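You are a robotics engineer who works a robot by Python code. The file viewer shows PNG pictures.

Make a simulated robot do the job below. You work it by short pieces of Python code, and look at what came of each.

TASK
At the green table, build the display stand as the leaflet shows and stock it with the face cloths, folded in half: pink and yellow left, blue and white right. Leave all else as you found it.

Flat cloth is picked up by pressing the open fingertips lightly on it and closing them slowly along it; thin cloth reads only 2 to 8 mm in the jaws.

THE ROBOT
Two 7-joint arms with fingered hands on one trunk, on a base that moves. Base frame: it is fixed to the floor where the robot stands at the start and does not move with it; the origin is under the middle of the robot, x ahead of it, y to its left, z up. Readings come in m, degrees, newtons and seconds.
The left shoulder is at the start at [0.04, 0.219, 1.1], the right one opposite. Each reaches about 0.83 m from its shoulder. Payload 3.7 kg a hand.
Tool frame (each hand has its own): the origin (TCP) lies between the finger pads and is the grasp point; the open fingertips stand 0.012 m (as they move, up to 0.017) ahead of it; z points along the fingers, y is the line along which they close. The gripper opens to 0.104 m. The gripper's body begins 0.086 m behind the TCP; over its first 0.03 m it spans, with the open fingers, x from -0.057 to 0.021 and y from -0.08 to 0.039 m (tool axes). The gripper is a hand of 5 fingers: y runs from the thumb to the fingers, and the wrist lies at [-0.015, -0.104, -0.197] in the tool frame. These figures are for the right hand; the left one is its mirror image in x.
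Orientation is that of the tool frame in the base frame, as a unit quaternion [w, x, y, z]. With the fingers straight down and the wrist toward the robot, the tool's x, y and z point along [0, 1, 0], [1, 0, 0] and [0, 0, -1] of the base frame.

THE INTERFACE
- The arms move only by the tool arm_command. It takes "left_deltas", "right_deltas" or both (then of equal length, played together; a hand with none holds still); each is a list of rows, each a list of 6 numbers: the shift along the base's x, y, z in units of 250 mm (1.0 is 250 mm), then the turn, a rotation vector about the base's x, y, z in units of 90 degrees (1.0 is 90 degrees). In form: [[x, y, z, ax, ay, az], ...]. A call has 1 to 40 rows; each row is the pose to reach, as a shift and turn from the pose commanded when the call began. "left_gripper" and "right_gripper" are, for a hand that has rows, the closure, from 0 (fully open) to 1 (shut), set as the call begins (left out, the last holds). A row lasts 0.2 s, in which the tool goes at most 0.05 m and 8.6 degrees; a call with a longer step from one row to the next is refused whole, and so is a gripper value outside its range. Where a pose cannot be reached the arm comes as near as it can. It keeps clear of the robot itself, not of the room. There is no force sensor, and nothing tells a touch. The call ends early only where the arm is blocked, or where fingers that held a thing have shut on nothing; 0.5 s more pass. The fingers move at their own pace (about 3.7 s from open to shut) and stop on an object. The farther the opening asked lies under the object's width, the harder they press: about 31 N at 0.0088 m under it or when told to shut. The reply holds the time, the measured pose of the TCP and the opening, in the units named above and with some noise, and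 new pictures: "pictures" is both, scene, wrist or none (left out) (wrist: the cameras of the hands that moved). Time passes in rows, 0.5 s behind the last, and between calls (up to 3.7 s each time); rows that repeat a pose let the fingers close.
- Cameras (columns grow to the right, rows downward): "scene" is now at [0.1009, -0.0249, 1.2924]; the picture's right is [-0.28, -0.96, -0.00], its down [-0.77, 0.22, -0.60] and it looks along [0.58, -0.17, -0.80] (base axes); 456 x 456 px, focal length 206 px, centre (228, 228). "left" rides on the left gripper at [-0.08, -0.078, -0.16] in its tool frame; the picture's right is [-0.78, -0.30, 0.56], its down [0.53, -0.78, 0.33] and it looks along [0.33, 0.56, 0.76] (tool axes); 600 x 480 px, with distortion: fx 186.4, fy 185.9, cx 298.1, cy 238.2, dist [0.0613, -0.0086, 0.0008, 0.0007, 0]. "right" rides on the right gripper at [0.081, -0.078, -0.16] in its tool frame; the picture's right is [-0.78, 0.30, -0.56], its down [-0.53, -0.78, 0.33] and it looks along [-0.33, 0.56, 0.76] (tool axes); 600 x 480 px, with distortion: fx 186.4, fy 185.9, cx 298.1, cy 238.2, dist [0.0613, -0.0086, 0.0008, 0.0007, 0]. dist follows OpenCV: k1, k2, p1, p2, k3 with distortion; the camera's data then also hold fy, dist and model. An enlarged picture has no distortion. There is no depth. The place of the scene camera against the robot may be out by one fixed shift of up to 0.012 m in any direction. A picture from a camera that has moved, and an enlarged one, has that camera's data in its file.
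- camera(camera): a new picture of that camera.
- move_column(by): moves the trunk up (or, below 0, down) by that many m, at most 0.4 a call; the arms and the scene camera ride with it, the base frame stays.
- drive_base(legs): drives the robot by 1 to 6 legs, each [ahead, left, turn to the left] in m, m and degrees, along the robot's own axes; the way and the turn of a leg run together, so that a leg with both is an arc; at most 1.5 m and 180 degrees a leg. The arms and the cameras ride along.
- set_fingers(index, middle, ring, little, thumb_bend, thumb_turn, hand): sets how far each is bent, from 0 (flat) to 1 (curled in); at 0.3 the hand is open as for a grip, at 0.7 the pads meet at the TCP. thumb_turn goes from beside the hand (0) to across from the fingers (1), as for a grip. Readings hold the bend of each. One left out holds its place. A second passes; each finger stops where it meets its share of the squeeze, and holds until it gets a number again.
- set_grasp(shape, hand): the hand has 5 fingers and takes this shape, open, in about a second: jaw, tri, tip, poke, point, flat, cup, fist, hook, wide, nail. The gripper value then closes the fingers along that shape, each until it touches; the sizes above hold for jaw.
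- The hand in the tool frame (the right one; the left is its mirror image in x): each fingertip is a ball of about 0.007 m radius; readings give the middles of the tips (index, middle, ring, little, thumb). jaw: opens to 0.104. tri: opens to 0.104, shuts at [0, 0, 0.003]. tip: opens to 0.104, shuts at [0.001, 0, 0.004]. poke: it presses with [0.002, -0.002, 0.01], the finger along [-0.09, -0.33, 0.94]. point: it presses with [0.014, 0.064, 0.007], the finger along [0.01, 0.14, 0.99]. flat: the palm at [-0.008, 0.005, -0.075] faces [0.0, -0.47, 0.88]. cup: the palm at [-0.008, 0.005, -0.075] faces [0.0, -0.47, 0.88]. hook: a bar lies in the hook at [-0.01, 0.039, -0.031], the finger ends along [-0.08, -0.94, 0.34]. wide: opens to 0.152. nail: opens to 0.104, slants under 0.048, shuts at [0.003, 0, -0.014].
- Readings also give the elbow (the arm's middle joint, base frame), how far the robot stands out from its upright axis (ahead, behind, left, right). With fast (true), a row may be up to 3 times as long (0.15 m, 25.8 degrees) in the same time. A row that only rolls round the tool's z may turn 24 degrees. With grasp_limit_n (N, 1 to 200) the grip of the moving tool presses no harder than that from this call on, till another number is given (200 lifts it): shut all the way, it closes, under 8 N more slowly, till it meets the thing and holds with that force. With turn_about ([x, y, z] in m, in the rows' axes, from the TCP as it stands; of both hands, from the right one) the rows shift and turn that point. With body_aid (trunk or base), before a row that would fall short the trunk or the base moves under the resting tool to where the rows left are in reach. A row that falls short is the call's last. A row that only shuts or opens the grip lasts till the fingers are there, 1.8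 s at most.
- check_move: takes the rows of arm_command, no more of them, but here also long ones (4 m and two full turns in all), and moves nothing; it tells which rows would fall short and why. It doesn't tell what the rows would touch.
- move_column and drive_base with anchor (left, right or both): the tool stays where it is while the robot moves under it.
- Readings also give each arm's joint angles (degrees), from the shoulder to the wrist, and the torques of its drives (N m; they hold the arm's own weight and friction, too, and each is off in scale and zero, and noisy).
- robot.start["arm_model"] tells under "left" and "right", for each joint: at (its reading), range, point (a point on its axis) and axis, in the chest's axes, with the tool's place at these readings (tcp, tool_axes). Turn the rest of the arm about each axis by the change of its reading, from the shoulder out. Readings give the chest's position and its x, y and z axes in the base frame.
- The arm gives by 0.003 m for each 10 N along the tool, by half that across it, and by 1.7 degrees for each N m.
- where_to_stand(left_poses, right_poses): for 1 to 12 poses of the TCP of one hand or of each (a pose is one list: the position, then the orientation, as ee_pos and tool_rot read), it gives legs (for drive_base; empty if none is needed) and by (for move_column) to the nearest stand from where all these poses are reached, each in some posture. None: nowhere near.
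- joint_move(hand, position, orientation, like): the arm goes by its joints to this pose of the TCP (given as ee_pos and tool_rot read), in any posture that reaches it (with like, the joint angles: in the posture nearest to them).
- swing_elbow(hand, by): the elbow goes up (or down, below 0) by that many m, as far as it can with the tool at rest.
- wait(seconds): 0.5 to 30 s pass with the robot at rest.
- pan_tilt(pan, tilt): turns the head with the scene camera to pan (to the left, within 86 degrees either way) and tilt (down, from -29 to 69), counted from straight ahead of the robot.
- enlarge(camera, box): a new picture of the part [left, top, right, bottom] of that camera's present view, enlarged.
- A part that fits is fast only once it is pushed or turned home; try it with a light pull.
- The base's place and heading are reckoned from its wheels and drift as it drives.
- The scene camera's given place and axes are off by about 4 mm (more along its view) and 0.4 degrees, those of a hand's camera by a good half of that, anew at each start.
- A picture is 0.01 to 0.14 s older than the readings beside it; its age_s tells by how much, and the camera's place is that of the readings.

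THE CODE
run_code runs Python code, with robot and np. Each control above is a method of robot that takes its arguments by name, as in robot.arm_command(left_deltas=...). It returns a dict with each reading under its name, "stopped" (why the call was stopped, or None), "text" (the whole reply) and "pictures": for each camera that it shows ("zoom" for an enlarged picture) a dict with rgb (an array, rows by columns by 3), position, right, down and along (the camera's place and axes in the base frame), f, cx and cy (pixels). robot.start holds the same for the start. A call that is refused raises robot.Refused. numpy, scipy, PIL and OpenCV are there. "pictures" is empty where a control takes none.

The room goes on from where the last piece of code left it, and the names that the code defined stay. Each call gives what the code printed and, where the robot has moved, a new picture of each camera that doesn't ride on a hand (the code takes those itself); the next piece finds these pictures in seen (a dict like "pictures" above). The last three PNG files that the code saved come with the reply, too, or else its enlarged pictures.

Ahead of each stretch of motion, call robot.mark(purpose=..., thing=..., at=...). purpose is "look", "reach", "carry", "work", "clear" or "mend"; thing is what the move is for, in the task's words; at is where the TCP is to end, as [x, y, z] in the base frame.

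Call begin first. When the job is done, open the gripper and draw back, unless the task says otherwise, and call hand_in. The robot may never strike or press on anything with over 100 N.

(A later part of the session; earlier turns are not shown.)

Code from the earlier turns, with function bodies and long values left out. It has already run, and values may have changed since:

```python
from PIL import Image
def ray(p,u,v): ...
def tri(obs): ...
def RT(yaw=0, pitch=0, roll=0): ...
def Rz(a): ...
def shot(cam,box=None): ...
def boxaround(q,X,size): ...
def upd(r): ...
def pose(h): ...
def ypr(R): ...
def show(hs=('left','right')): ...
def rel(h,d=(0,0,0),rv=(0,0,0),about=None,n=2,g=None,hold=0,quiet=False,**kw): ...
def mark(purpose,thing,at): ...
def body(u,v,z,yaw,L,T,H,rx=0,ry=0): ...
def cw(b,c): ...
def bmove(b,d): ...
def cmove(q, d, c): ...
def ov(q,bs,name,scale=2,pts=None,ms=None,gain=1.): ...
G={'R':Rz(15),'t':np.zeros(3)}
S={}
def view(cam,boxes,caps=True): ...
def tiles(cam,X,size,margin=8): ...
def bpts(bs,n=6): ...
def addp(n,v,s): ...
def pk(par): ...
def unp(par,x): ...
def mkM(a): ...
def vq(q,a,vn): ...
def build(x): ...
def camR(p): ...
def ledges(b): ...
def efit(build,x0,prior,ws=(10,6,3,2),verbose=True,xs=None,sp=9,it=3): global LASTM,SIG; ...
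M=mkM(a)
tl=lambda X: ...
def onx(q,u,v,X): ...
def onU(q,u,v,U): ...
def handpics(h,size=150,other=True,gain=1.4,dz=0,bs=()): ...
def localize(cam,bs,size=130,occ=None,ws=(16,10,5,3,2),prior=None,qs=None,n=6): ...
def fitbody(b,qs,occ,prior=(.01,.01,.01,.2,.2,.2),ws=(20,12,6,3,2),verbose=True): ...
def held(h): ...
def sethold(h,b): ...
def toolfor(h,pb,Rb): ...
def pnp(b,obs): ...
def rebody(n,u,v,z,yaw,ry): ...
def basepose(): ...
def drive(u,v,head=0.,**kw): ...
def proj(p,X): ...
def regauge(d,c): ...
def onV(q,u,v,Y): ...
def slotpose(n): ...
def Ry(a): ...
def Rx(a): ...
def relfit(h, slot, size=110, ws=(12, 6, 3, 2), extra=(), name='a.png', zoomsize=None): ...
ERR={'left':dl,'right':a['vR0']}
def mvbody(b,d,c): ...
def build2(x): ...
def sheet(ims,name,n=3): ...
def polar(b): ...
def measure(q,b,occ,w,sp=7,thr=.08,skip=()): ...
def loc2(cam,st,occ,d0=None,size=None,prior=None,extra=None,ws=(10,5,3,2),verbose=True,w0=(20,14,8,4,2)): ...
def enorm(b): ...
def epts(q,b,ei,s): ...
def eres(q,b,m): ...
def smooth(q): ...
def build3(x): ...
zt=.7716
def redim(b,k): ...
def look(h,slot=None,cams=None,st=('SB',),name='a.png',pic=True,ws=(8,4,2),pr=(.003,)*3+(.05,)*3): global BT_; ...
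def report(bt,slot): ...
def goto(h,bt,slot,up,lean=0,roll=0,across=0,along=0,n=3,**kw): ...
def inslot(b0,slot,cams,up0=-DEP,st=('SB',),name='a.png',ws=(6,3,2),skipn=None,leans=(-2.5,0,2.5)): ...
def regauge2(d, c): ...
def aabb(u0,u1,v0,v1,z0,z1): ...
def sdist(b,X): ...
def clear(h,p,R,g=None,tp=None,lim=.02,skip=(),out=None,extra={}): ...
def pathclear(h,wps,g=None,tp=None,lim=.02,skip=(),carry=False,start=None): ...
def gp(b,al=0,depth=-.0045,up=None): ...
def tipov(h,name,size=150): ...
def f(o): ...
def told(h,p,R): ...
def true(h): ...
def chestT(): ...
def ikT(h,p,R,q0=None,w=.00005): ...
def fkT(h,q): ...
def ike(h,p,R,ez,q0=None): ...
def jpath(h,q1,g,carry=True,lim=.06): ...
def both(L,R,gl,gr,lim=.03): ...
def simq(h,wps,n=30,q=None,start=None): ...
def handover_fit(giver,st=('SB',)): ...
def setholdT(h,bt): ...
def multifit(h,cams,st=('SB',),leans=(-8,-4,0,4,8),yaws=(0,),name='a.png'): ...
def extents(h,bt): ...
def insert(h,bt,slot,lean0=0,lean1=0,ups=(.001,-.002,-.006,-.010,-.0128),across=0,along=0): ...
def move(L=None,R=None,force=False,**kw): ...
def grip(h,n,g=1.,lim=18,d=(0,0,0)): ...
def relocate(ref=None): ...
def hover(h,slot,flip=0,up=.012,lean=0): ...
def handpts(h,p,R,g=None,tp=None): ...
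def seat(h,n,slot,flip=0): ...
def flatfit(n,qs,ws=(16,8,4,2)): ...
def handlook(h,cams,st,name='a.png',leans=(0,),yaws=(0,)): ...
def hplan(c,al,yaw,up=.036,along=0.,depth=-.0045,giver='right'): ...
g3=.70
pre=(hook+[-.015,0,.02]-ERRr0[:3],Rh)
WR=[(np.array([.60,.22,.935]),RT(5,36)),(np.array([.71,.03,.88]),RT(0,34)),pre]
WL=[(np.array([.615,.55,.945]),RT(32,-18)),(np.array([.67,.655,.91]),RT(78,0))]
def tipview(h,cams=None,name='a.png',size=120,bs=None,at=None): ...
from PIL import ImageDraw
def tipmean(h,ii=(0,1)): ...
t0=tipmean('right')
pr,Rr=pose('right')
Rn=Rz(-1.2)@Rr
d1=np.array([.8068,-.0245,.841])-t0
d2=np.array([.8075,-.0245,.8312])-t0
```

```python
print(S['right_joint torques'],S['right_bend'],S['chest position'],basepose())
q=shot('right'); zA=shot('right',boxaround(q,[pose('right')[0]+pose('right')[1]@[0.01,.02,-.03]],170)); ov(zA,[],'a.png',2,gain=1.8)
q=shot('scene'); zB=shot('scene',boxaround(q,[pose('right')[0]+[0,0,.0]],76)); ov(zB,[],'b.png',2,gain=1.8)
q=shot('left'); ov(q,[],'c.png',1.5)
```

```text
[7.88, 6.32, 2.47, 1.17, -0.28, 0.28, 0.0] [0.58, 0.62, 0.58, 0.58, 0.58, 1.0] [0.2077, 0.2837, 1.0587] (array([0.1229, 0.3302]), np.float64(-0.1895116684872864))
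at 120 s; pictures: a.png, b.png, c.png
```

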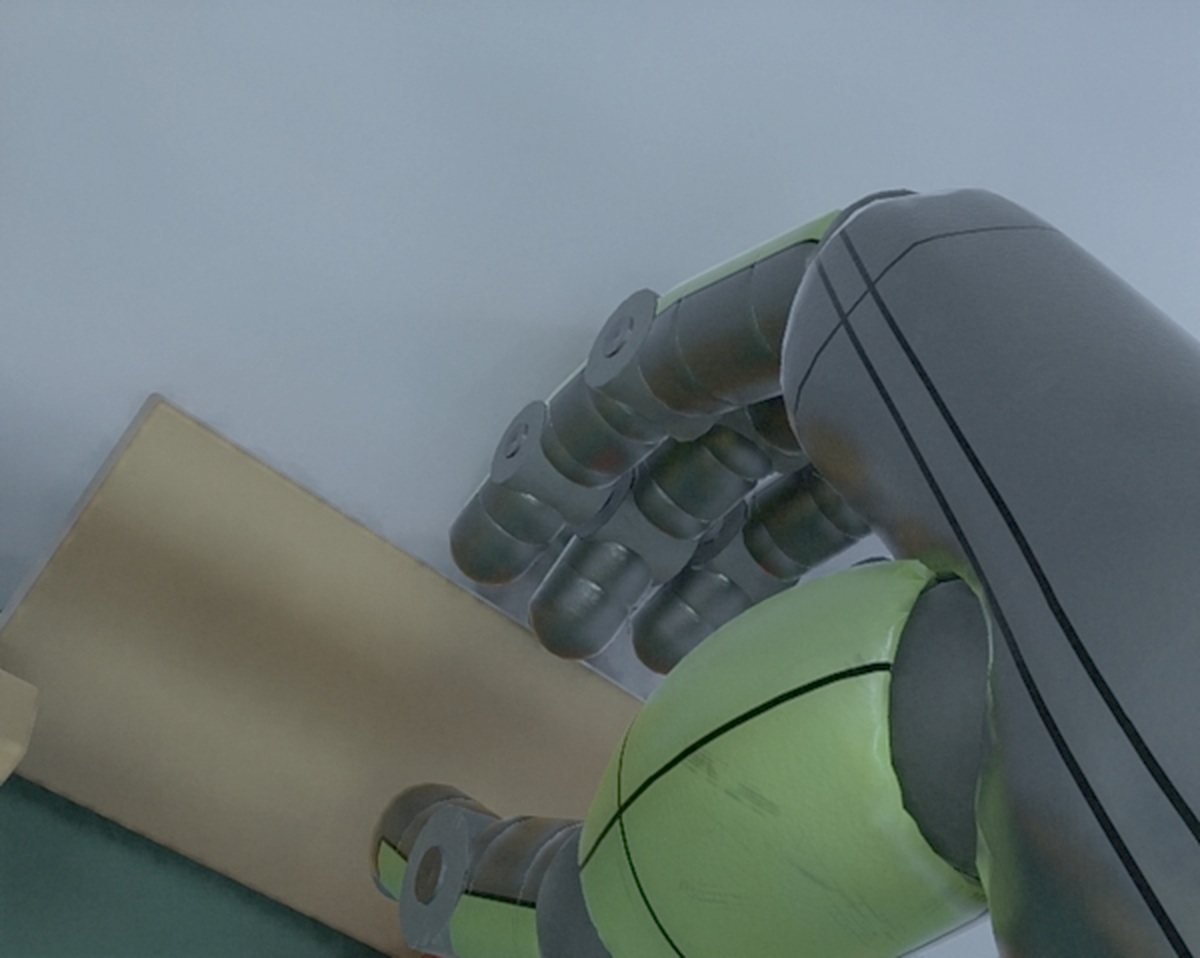

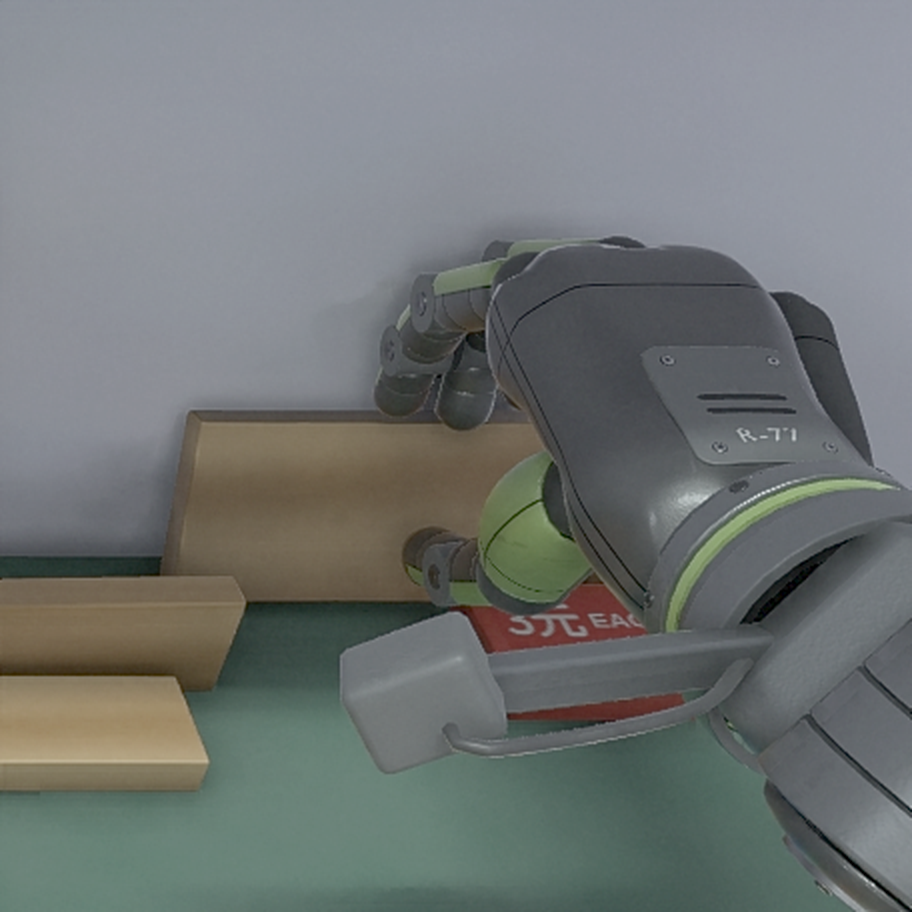

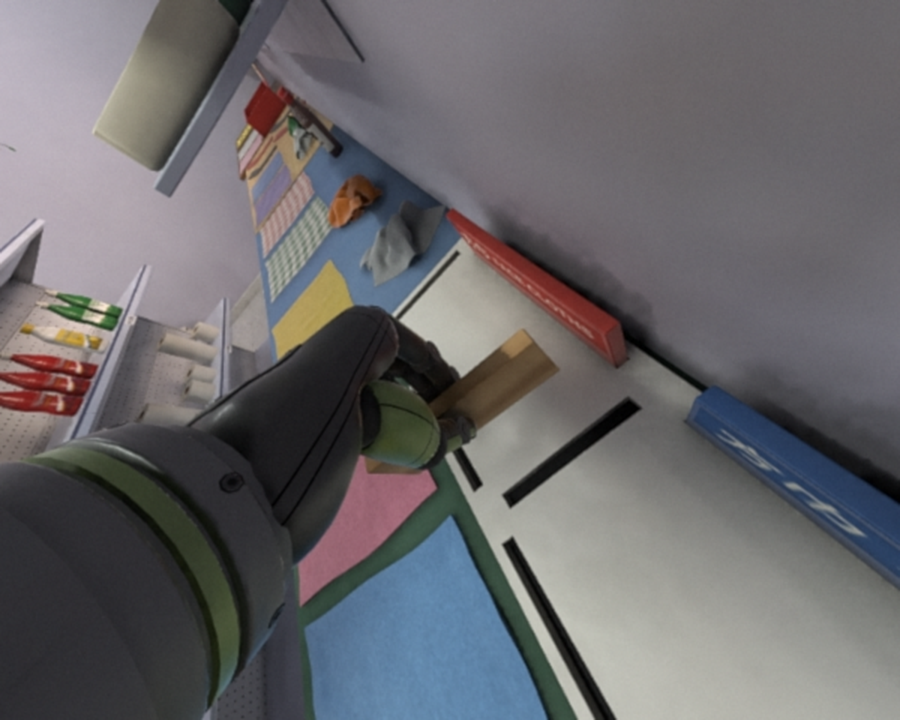

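```python
pr,Rr=pose('right')
def onx_tool(q,u,v,x,P=None):
    p,R=P or (pr,Rr); o,d=ray(q,u,v); o=R.T@(o-p); d=R.T@d; return o+d*(x-o[0])/d[0]
for nm,uv,x in(('tip',(493,541),.0057),('dip',(515,440),.014),('pip',(618,336),.0155),('dip2',(515,440),.0125),('pip2',(618,336),.014),('mtip',(575,616),-.0108),('thumb ip',(430,875),.009)):
    print(nm,onx_tool(zA,uv[0]/2,uv[1]/2,x).round(4))
zA2=cmove(zA,ERR['right'],zA['tool'][0]); zB2=cmove(zB,ERR['scene'],np.array(zB['position'])); pt,Rt_=true('right')
for nm,a_,b_ in(('tip',(493,541),(400,393)),('dip',(515,440),(389,350)),('pip',(618,336),(421,303)),('mtip',(575,616),(465,403))):
    X,e=tri([(zA2,a_[0]/2,a_[1]/2),(zB2,b_[0]/2,b_[1]/2)]); print(nm,X.round(4),(Rt_.T@(X-pt)).round(4),e)
print(pt,ypr(Rt_))
```

```text
tip [0.0057 0.024  0.0051]
dip [ 0.014   0.0331 -0.0076]
pip [ 0.0155  0.0408 -0.031 ]
dip2 [ 0.0125  0.0354 -0.0044]
pip2 [ 0.014   0.0434 -0.0282]
mtip [-0.0108  0.0192  0.0027]
thumb ip [ 0.009  -0.0323 -0.0161]
tip [ 0.8062 -0.016   0.8373] [0.0056 0.0248 0.0065] [0.0005, 0.0005]
dip [ 0.8055 -0.0074  0.8528] [ 0.0139  0.034  -0.0061] [0.0005, 0.0005]
pip [ 0.7945 -0.0045  0.8763] [ 0.0162  0.0404 -0.0314] [0.0005, 0.0005]
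mtip [ 0.8042 -0.0346  0.8351] [-0.013   0.022   0.0074] [0.0005, 0.0005]
[ 0.7828 -0.0213  0.8267] [-0.4621 39.2837 -1.0864]
at 120 s; pictures: none, as the robot has not moved
```

```python
def rows_(h,ds,rvs=None,**kw):
    rows=[np.r_[np.array(d,float)@G['R']/.25,(np.array(rvs[i],float) if rvs is not None else np.zeros(3))@G['R']/90].round(6).tolist() for i,d in enumerate(ds)]
    r=upd(robot.arm_command(**{h+'_deltas':rows},**kw)); show([h]); 
    if r['stopped']: print('STOPPED',r['stopped'])
    return r
mark('mend','divider',[.764,-.021,.819])
rows_('right',[(-.009,0,.007),(-.018,0,.004),(-.0236,0,-.001)])
r=upd(robot.set_fingers(index=.40,middle=.41,ring=.42,little=.45,thumb_bend=.68,hand='right'))
print(S['right_bend'],np.array(S['right_fingertips']).round(4))
d,qs=loc2('right',[M['R1'],M['R2'],M['D3']],[M[k] for k in M if k!='RT'])
tipview('right',size=140,at=pose('right')[0]+[.02,0,0])
```

```text
right T [ 0.7619 -0.0179  0.8285] ypr [-1.32 38.2   0.18] w 0.032 q [34.7, 56.0, -40.1, 97.3, 5.6, -33.7, 60.2] elbow [ 0.29 -0.15  0.91]
[0.4, 0.41, 0.42, 0.49, 0.68, 1.0] [[ 0.0056  0.0458  0.0038]
 [-0.0116  0.0449  0.0039]
 [-0.026   0.044  -0.0001]
 [-0.0412  0.0372 -0.011 ]
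 [ 0.0014 -0.0103  0.0029]]
edge fit: n 610 median px 0.18 inl 0.92
right true-told mm [ 3.1 -3.8 -9.9] deg [-0.73 -0.73  0.22] sig [0.15 0.05 0.14]
tips [[0.8029, -0.0171, 0.8441], [0.8019, -0.0343, 0.8436], [0.7985, -0.0486, 0.8463], [0.7861, -0.0636, 0.8507], [0.7585, -0.0208, 0.8097]]
at 122 s; pictures: scene, a.png
```

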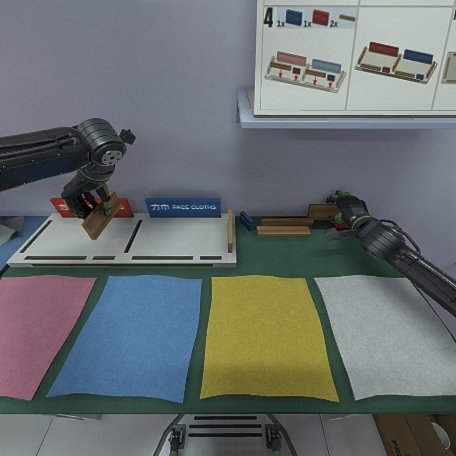

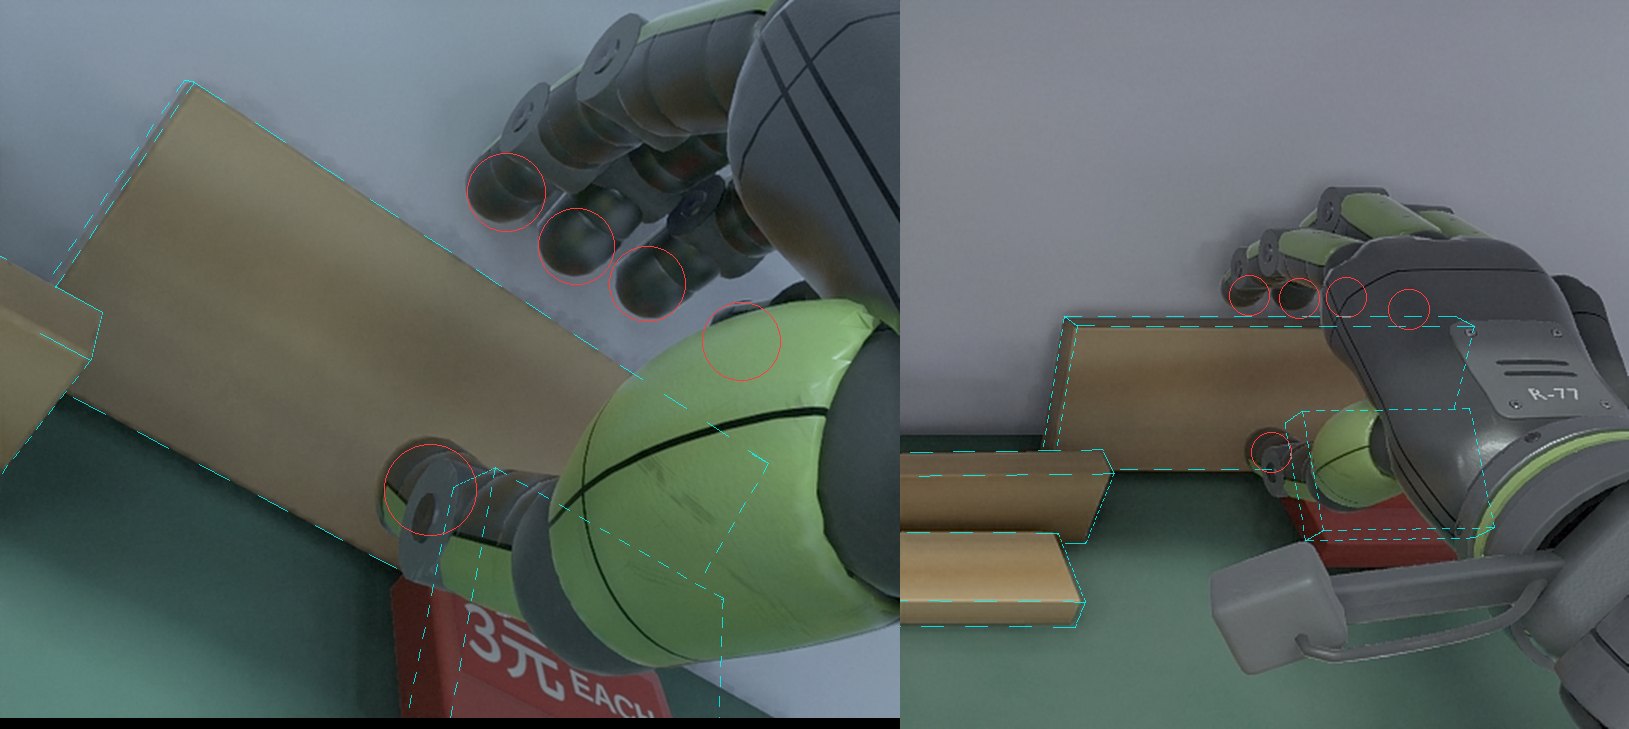

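```python
p0=pose('right')[0].copy()
mark('reach','divider',p0+[.002,0,-.011])
rows_('right',[(.0015,0,-.003),(.002,0,-.008),(.002,0,-.0112)])
print((pose('right')[0]-p0).round(4),S['right_bend'],np.array(S['right_fingertips']).round(4))
tipview('right',size=140,at=pose('right')[0]+[.02,0,0])
```

```text
right T [ 0.7625 -0.018   0.8179] ypr [-1.25 38.38  0.18] w 0.0422 q [33.4, 54.8, -39.5, 95.9, 3.7, -32.4, 60.8] elbow [ 0.29 -0.14  0.91]
[ 0.0009  0.0005 -0.0104] [0.4, 0.4, 0.42, 0.44, 0.68, 1.0] [[ 0.0056  0.0458  0.0038]
 [-0.0113  0.0453  0.0042]
 [-0.026   0.044  -0.0001]
 [-0.0421  0.0417 -0.0119]
 [ 0.0014 -0.0103  0.0029]]
tips [[0.8036, -0.0166, 0.8339], [0.8032, -0.0335, 0.8335], [0.7993, -0.0481, 0.8361], [0.7898, -0.0639, 0.844], [0.7595, -0.0204, 0.7993]]
at 123 s; pictures: scene, a.png
```

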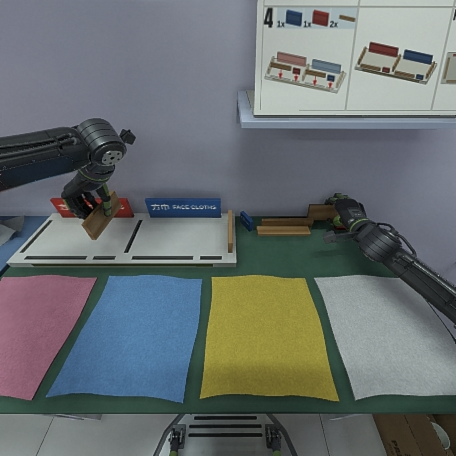

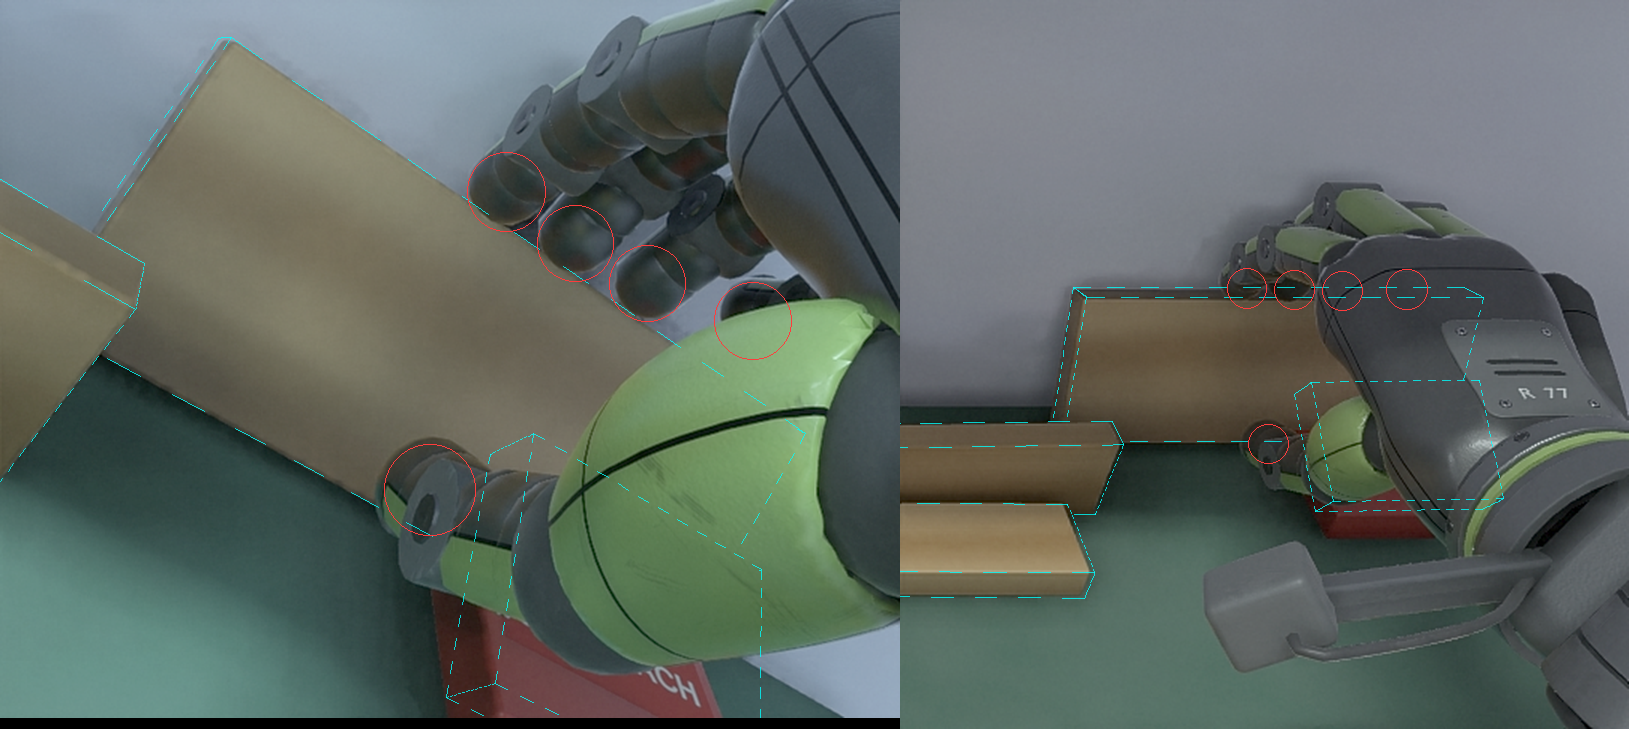

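```python
p0=pose('right')[0].copy()
mark('work','divider',p0+[-.021,0,-.001])
rows_('right',[(-.001,0,-.001),(-.004,0,-.0016),(-.008,0,-.0016),(-.013,0,-.0016),(-.017,0,-.0018),(-.0205,0,-.002),(-.022,0,-.002)])
print((pose('right')[0]-p0).round(4),S['right_bend'],np.array(S['right_fingertips']).round(4))
D3up=body(.7917,-.0334,zt,0,.1428,.0124,.055)
tipview('right',size=140,at=pose('right')[0]+[.02,0,0],bs=[D3up,M['R1'],M['R2']])
```

```text
right T [ 0.7421 -0.0174  0.8173] ypr [-1.34 38.64  0.17] w 0.043 q [28.7, 57.0, -36.8, 100.8, 1.2, -33.6, 63.6] elbow [ 0.27 -0.15  0.91]
[-0.0204  0.0005 -0.0006] [0.4, 0.4, 0.42, 0.44, 0.68, 1.0] [[ 0.0071  0.0475  0.0027]
 [-0.0109  0.0466  0.0025]
 [-0.026   0.044  -0.0001]
 [-0.0421  0.0417 -0.0119]
 [ 0.0014 -0.0103  0.0029]]
tips [[0.7838, -0.0146, 0.8354], [0.7826, -0.0326, 0.8352], [0.7787, -0.0476, 0.8357], [0.7691, -0.0634, 0.8435], [0.7391, -0.0199, 0.7986]]
at 125 s; pictures: scene, a.png
```

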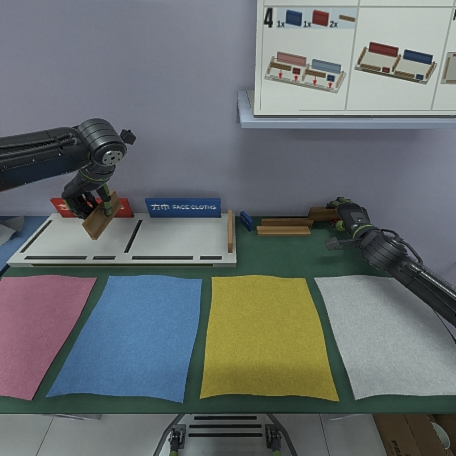

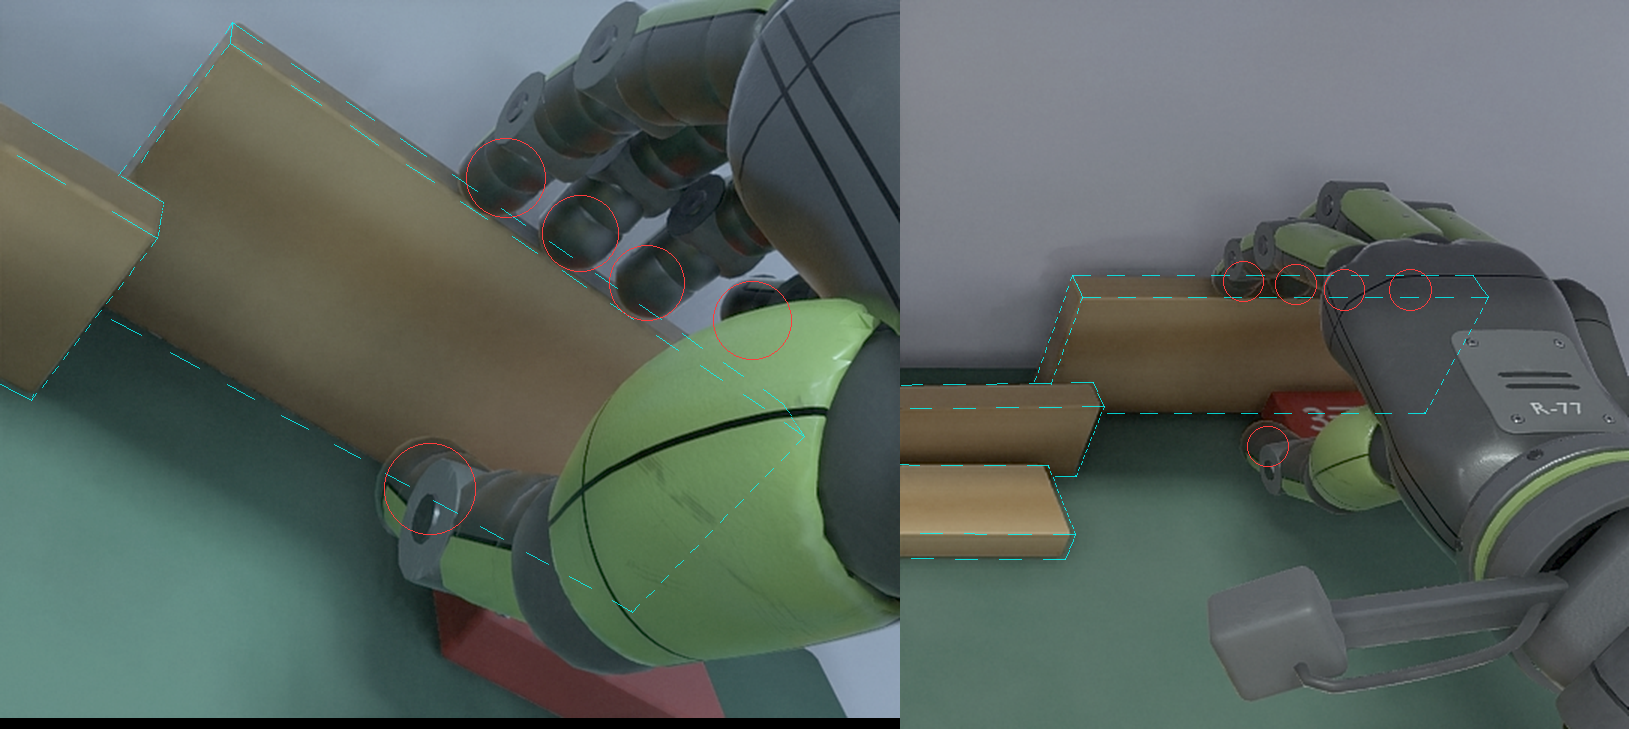

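```python
RTold=M['RT']
M['D3']=dict(M['D3'],p=D3up['p'],R=Ry(1.5))
M['RT']=dict(RTold,p=np.array([.738,-.0755,zt+.0062]),R=Ry(90))
occ=[M[k] for k in M if k!='RT']
d,qh=loc2('right',[M['R1'],M['R2']],occ,extra=np.r_[bpts([M['D3']],8),bpts([M['RT']],4)],prior=[.002]*3+[.004]*3)
d,qs=loc2('scene',[M['R1'],M['R2'],M['SB'],M['BT']],occ,extra=np.r_[bpts([M['D3']],8),bpts([M['RT']],4)])
M['D3']=fitbody(M['D3'],qh+qs,[M[k] for k in M if k not in('RT','D3')],prior=(.003,.003,.001,.02,.06,.04),ws=(12,8,4,2))
print({k:cw(M['D3'],k).round(4).tolist() for k in ('LFb','RFb','LFt','RFt','LBt','RBt','RBb')})
tipview('right',size=170,at=pose('right')[0]+[.0,-.02,-.02])
```

```text
edge fit: n 668 median px 0.17 inl 0.9
right true-told mm [  4.1  -4.3 -10.7] deg [-0.64 -0.6   0.19] sig [0.28 0.06 0.19]
edge fit: n 1607 median px 0.15 inl 0.98
scene true-told mm [-0.9 -3.2 -1.2] deg [-0.17 -0.12 -0.03] sig [0.25 0.26 0.34]
edge fit: n 327 median px 0.26 inl 0.94
body p [ 0.7927 -0.0338  0.7716] yaw,pitch(top to wall+),roll [-0.92 -0.75 -0.04] sig mm [0.48 0.1  0.19] [0.2  0.25 0.5 ]
{'LFb': [0.7877, 0.0377, 0.7715], 'RFb': [0.7854, -0.1051, 0.7716], 'LFt': [0.7869, 0.0377, 0.8265], 'RFt': [0.7847, -0.105, 0.8266], 'LBt': [0.7993, 0.0375, 0.8266], 'RBt': [0.7971, -0.1052, 0.8267], 'RBb': [0.7978, -0.1053, 0.7717]}
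tips [[0.7848, -0.0151, 0.8346], [0.7836, -0.033, 0.8343], [0.7797, -0.0481, 0.8348], [0.7701, -0.0639, 0.8426], [0.74, -0.0203, 0.7979]]
at 125 s; pictures: a.png
```

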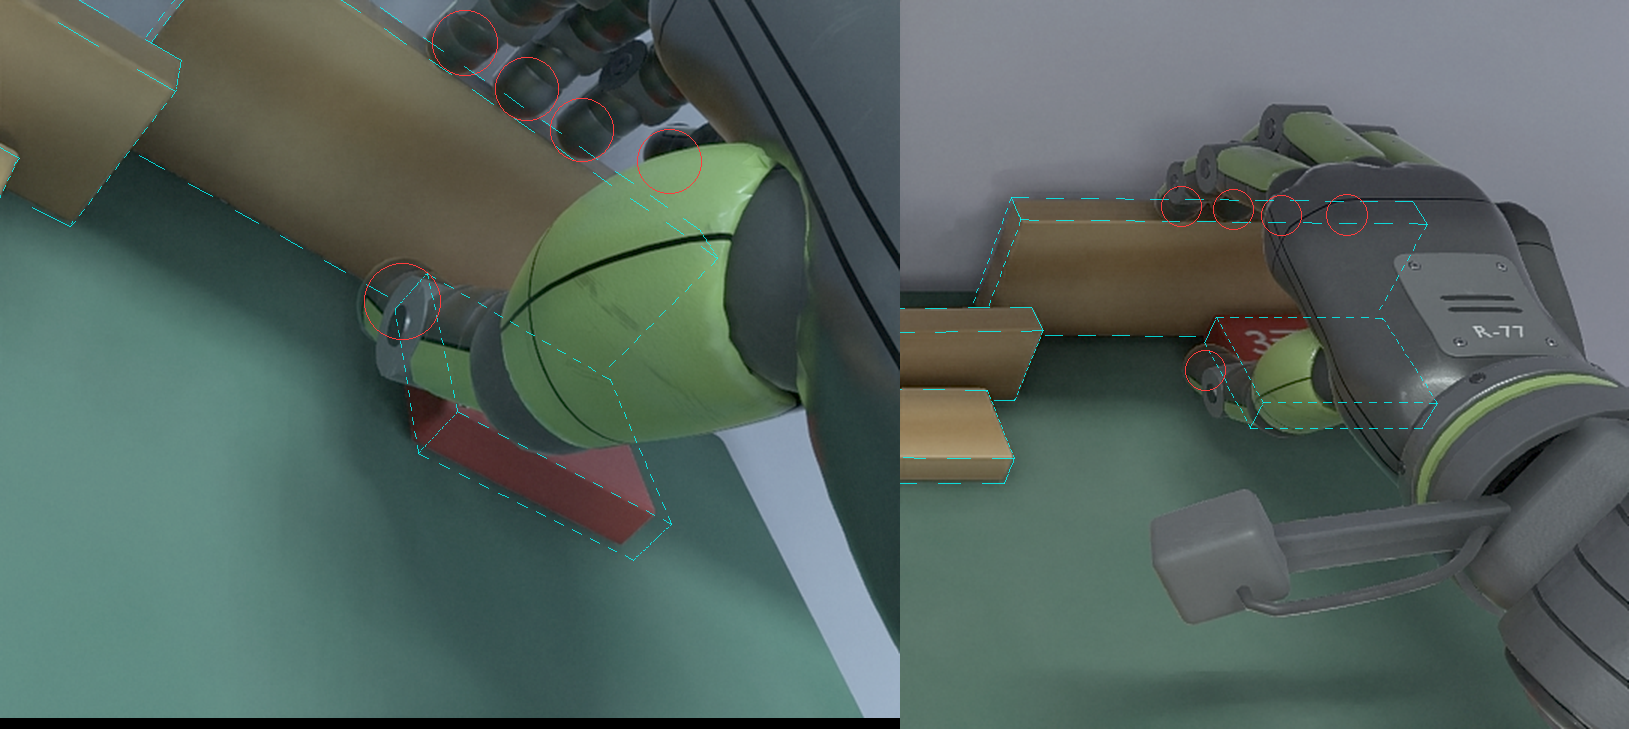

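```python
M['RT']=dict(RTold,p=np.array([.740,-.072,zt+.0062]),R=Ry(90))
p0=pose('right')[0].copy()
mark('reach','divider',p0+[.019,0,-.014])
ab=(np.array([.041,0,.026])@G['R']).tolist()
rows_('right',[(0,0,.006),(.009,0,.008),(.018,0,.007),(.0205,0,.002),(.0205,0,-.005),(.0205,0,-.011),(.0205,0,-.0135)],[(0,0,0),(0,.5,0),(0,1,0),(0,1.5,0),(0,2,0),(0,2.5,0),(0,2.5,0)],turn_about=ab)
print((pose('right')[0]-p0).round(4),S['right_bend'],np.array(S['right_fingertips']).round(4))
tipview('right',size=150,at=pose('right')[0]+[.02,0,0])
```

```text
right T [ 0.7624 -0.0177  0.8165] ypr [-1.14 37.51  0.02] w 0.0424 q [34.6, 55.1, -41.0, 95.5, 5.0, -32.6, 60.5] elbow [ 0.29 -0.15  0.91]
[ 0.0203 -0.0002 -0.0008] [0.4, 0.39, 0.43, 0.44, 0.68, 1.0] [[ 0.0061  0.0456  0.0041]
 [-0.0098  0.0465  0.0049]
 [-0.0288  0.0431  0.0011]
 [-0.0421  0.0417 -0.0119]
 [ 0.0014 -0.0103  0.0029]]
tips [[0.805, -0.0162, 0.8307], [0.8059, -0.0321, 0.8308], [0.8006, -0.051, 0.8319], [0.7912, -0.0641, 0.8414], [0.7602, -0.0205, 0.7972]]
at 127 s; pictures: scene, a.png
```

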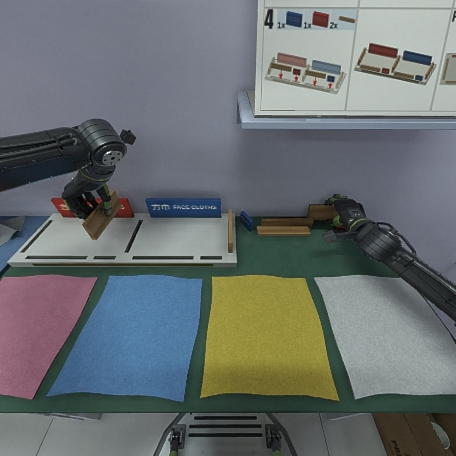

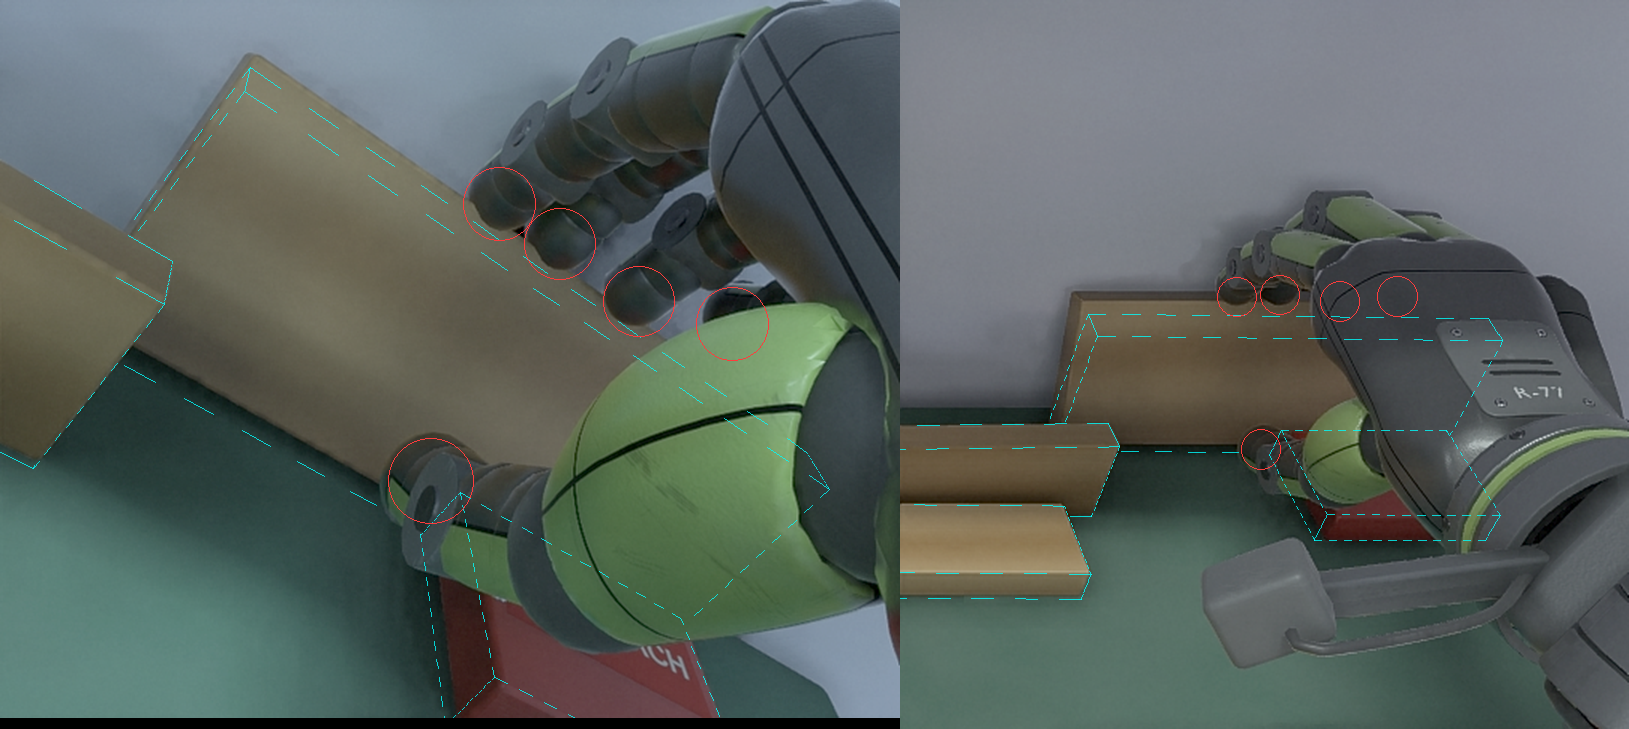

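```python
p0=pose('right')[0].copy()
mark('mend','divider',p0+[-.021,0,.001])
rows_('right',[(0,0,.008),(-.001,0,.012),(-.004,0,.013),(-.008,0,.0135),(-.013,0,.0135),(-.017,0,.0135),(-.0205,0,.0135),(-.021,0,.0135)])
print((pose('right')[0]-p0).round(4),S['right_bend'],np.array(S['right_fingertips']).round(4))
tipview('right',size=150,at=pose('right')[0]+[.02,0,0])
```

```text
right T [ 0.7407 -0.0168  0.822 ] ypr [-0.9  36.49 -0.04] w 0.0419 q [32.2, 58.8, -40.0, 101.2, 6.1, -35.1, 61.7] elbow [ 0.27 -0.16  0.92]
[-0.0217  0.0009  0.0055] [0.4, 0.42, 0.42, 0.44, 0.68, 1.0] [[ 0.0061  0.0456  0.0041]
 [-0.0132  0.0433  0.0034]
 [-0.0279  0.0441  0.0001]
 [-0.0421  0.0417 -0.0119]
 [ 0.0014 -0.0103  0.0029]]
tips [[0.7837, -0.0152, 0.8355], [0.7811, -0.0345, 0.8349], [0.7796, -0.0491, 0.8382], [0.7703, -0.0631, 0.8465], [0.7383, -0.0197, 0.8028]]
at 129 s; pictures: scene, a.png
```

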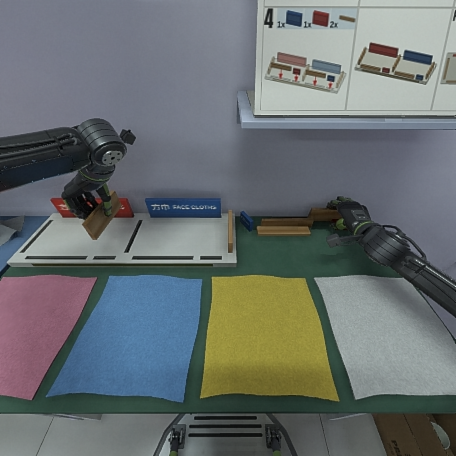

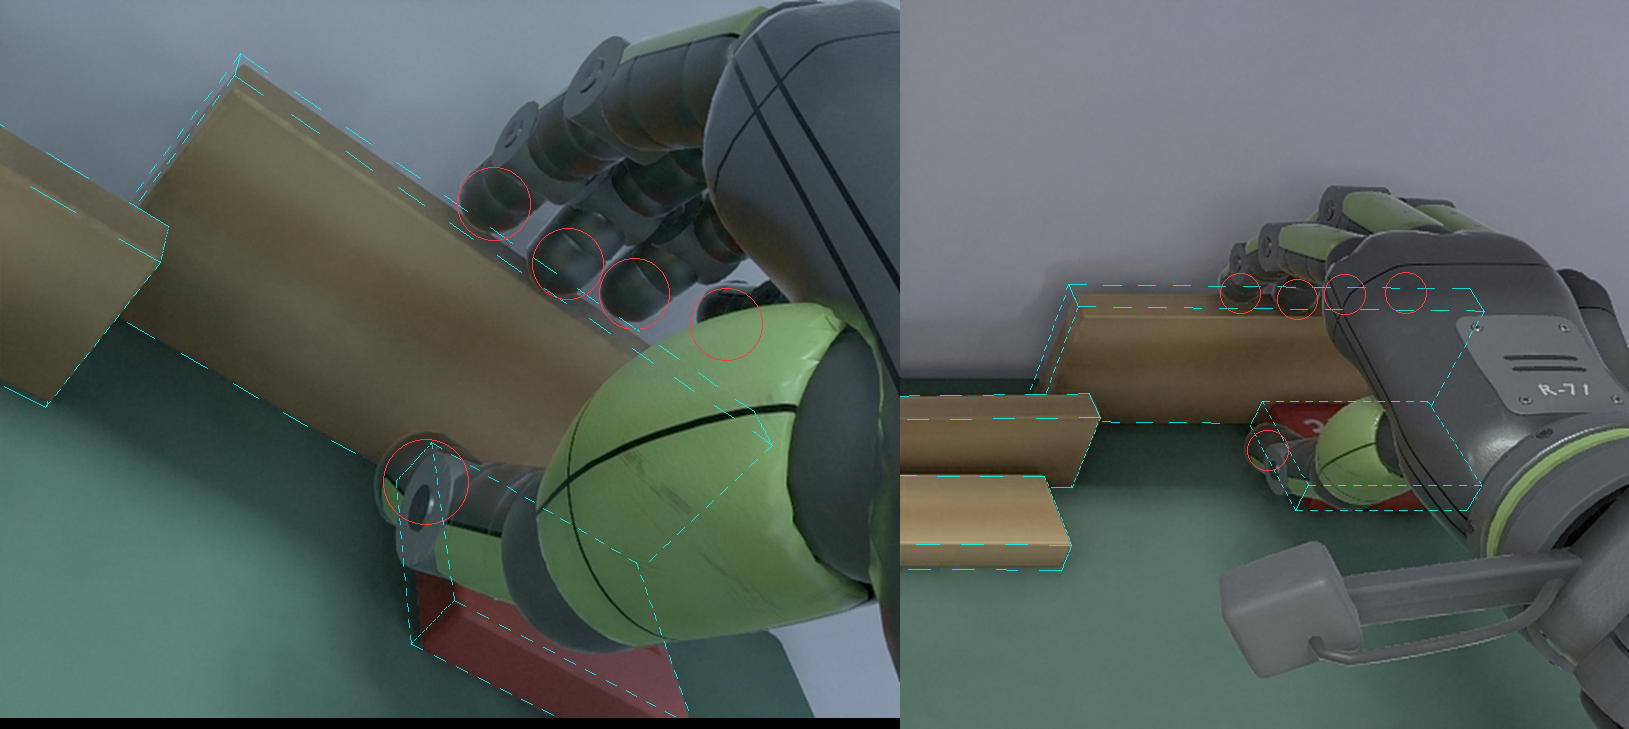

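```python
p0=pose('right')[0].copy()
mark('mend','divider',p0+[.004,0,.013])
rows_('right',[(.002,0,.001),(.004,0,.003),(.004,0,.007),(.004,0,.012),(.004,0,.018)])
print((pose('right')[0]-p0).round(4),S['right_bend'],np.array(S['right_fingertips']).round(4))
def fitD3():
    occ=[M[k] for k in M if k!='RT']
    d,qh=loc2('right',[M['R1'],M['R2']],occ,extra=np.r_[bpts([M['D3']],8),bpts([M['RT']],4)],prior=[.002]*3+[.004]*3)
    d,qs=loc2('scene',[M['R1'],M['R2'],M['SB'],M['BT']],occ,extra=np.r_[bpts([M['D3']],8),bpts([M['RT']],4)],verbose=False)
    M['D3']=fitbody(M['D3'],qh+qs,[M[k] for k in M if k not in('D3',)],prior=(.003,.003,.001,.02,.06,.04),ws=(16,12,8,4,2))
    print({k:cw(M['D3'],k).round(4).tolist() for k in ('LFb','RFb','LFt','RFt','LBt','RBt','RBb')})
fitD3()
tipview('right',size=150,at=pose('right')[0]+[.02,0,0])
```

```text
right T [ 0.7434 -0.0183  0.8343] ypr [-1.16 35.62  0.09] w 0.0419 q [35.1, 59.6, -41.0, 101.7, 10.5, -36.9, 59.3] elbow [ 0.28 -0.16  0.93]
[ 0.0027 -0.0015  0.0123] [0.4, 0.48, 0.42, 0.44, 0.68, 1.0] [[ 0.0061  0.0456  0.0041]
 [-0.0121  0.035   0.0043]
 [-0.0279  0.0441  0.0001]
 [-0.0421  0.0417 -0.0119]
 [ 0.0014 -0.0103  0.0029]]
edge fit: n 686 median px 0.24 inl 0.94
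right true-told mm [  3.2  -4.1 -10.2] deg [-0.6  -0.66  0.22] sig [0.19 0.06 0.2 ]
edge fit: n 381 median px 0.49 inl 0.81
body p [ 0.7944 -0.0358  0.7707] yaw,pitch(top to wall+),roll [-2.48 -1.43 -1.19] sig mm [0.44 0.11 0.23] [0.19 0.21 0.34]
{'LFb': [0.7913, 0.0358, 0.769], 'RFb': [0.7851, -0.1068, 0.772], 'LFt': [0.79, 0.037, 0.824], 'RFt': [0.7838, -0.1056, 0.8269], 'LBt': [0.8024, 0.0364, 0.8243], 'RBt': [0.7961, -0.1061, 0.8272], 'RBb': [0.7975, -0.1073, 0.7723]}
tips [[0.7858, -0.0168, 0.8478], [0.7771, -0.0349, 0.8415], [0.7817, -0.0507, 0.8504], [0.7725, -0.0647, 0.8588], [0.74, -0.0211, 0.8157]]
at 131 s; pictures: scene, a.png
```

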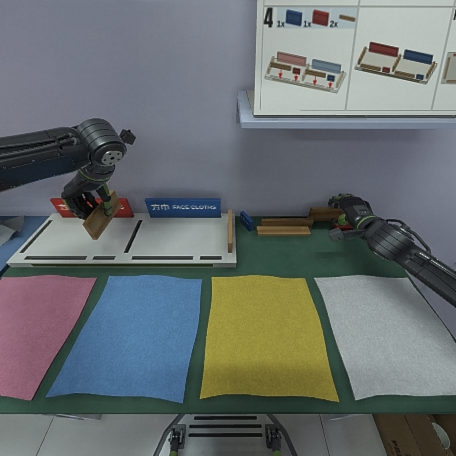

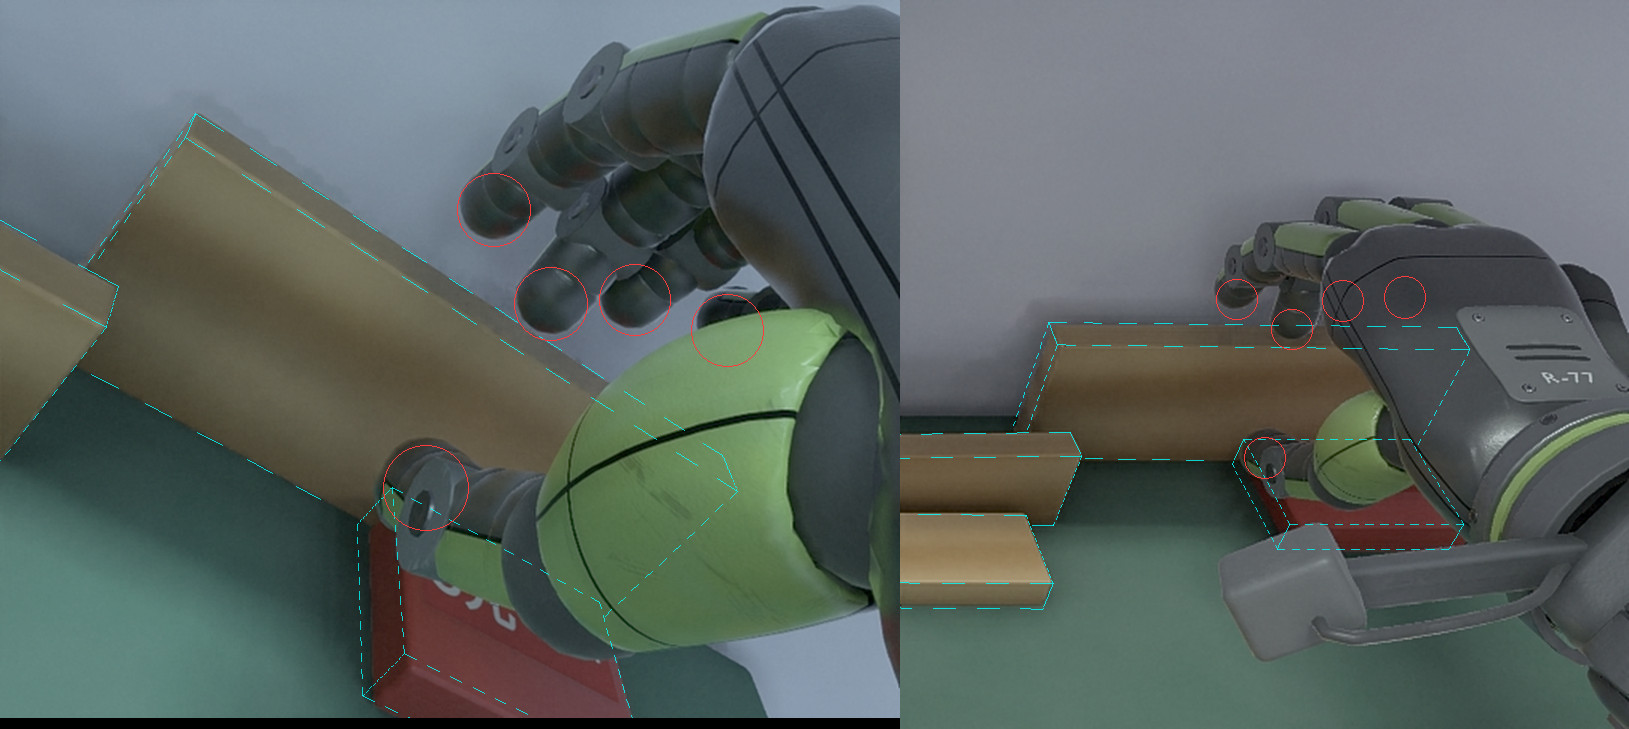

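```python
mark('mend','divider',pose('right')[0])
r=upd(robot.set_fingers(index=.36,middle=.365,ring=.345,little=.31,thumb_bend=.70,hand='right'))
print(S['right_bend'],np.array(S['right_fingertips']).round(4))
M['D3']=dict(M['D3'],p=np.array([.7935,-.035,zt]),R=Rz(-1.8))
occ=[M[k] for k in M if k!='RT']
d,qh=loc2('right',[M['R1'],M['R2']],occ,extra=np.r_[bpts([M['D3']],8),bpts([M['RT']],4)],prior=[.002]*3+[.004]*3)
d,qs=loc2('scene',[M['R1'],M['R2'],M['SB'],M['BT']],occ,extra=np.r_[bpts([M['D3']],8),bpts([M['RT']],4)],verbose=False)
flatfit('D3',qh+qs); flatfit('RT',qh+qs,ws=(24,16,8,4,2))
print({k:cw(M['D3'],k).round(4).tolist() for k in ('LBt','RBt')})
tipview('right',size=150,at=pose('right')[0]+[.02,0,0])
```

```text
[0.36, 0.36, 0.34, 0.34, 0.73, 1.0] [[ 0.0055  0.051   0.0039]
 [-0.011   0.0515  0.004 ]
 [-0.0288  0.0538 -0.0005]
 [-0.0417  0.0527 -0.017 ]
 [ 0.0009 -0.0075  0.0032]]
edge fit: n 666 median px 0.23 inl 0.96
right true-told mm [  3.3  -4.2 -10.2] deg [-0.61 -0.74  0.19] sig [0.19 0.06 0.2 ]
edge fit: n 393 median px 0.43 inl 0.86
D3 [-0.     -0.0005 -0.0003  0.0149] {'LFb': [0.7885, 0.036, 0.7713], 'RFb': [0.7861, -0.1067, 0.7713], 'RFt': [0.7861, -0.1067, 0.8263]}
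edge fit: n 129 median px 0.23 inl 0.81
RT [ 0.0002 -0.0028 -0.0014 -0.004 ] {'LFb': [0.7403, -0.0442, 0.7826], 'RFb': [0.7401, -0.1053, 0.7826], 'RFt': [0.7849, -0.1055, 0.7826]}
{'LBt': [0.8009, 0.0358, 0.8263], 'RBt': [0.7985, -0.1069, 0.8263]}
tips [[0.7903, -0.0173, 0.8513], [0.7905, -0.0338, 0.8517], [0.7894, -0.0515, 0.8568], [0.7785, -0.0642, 0.8696], [0.7427, -0.0214, 0.8172]]
at 133 s; pictures: scene, a.png
```

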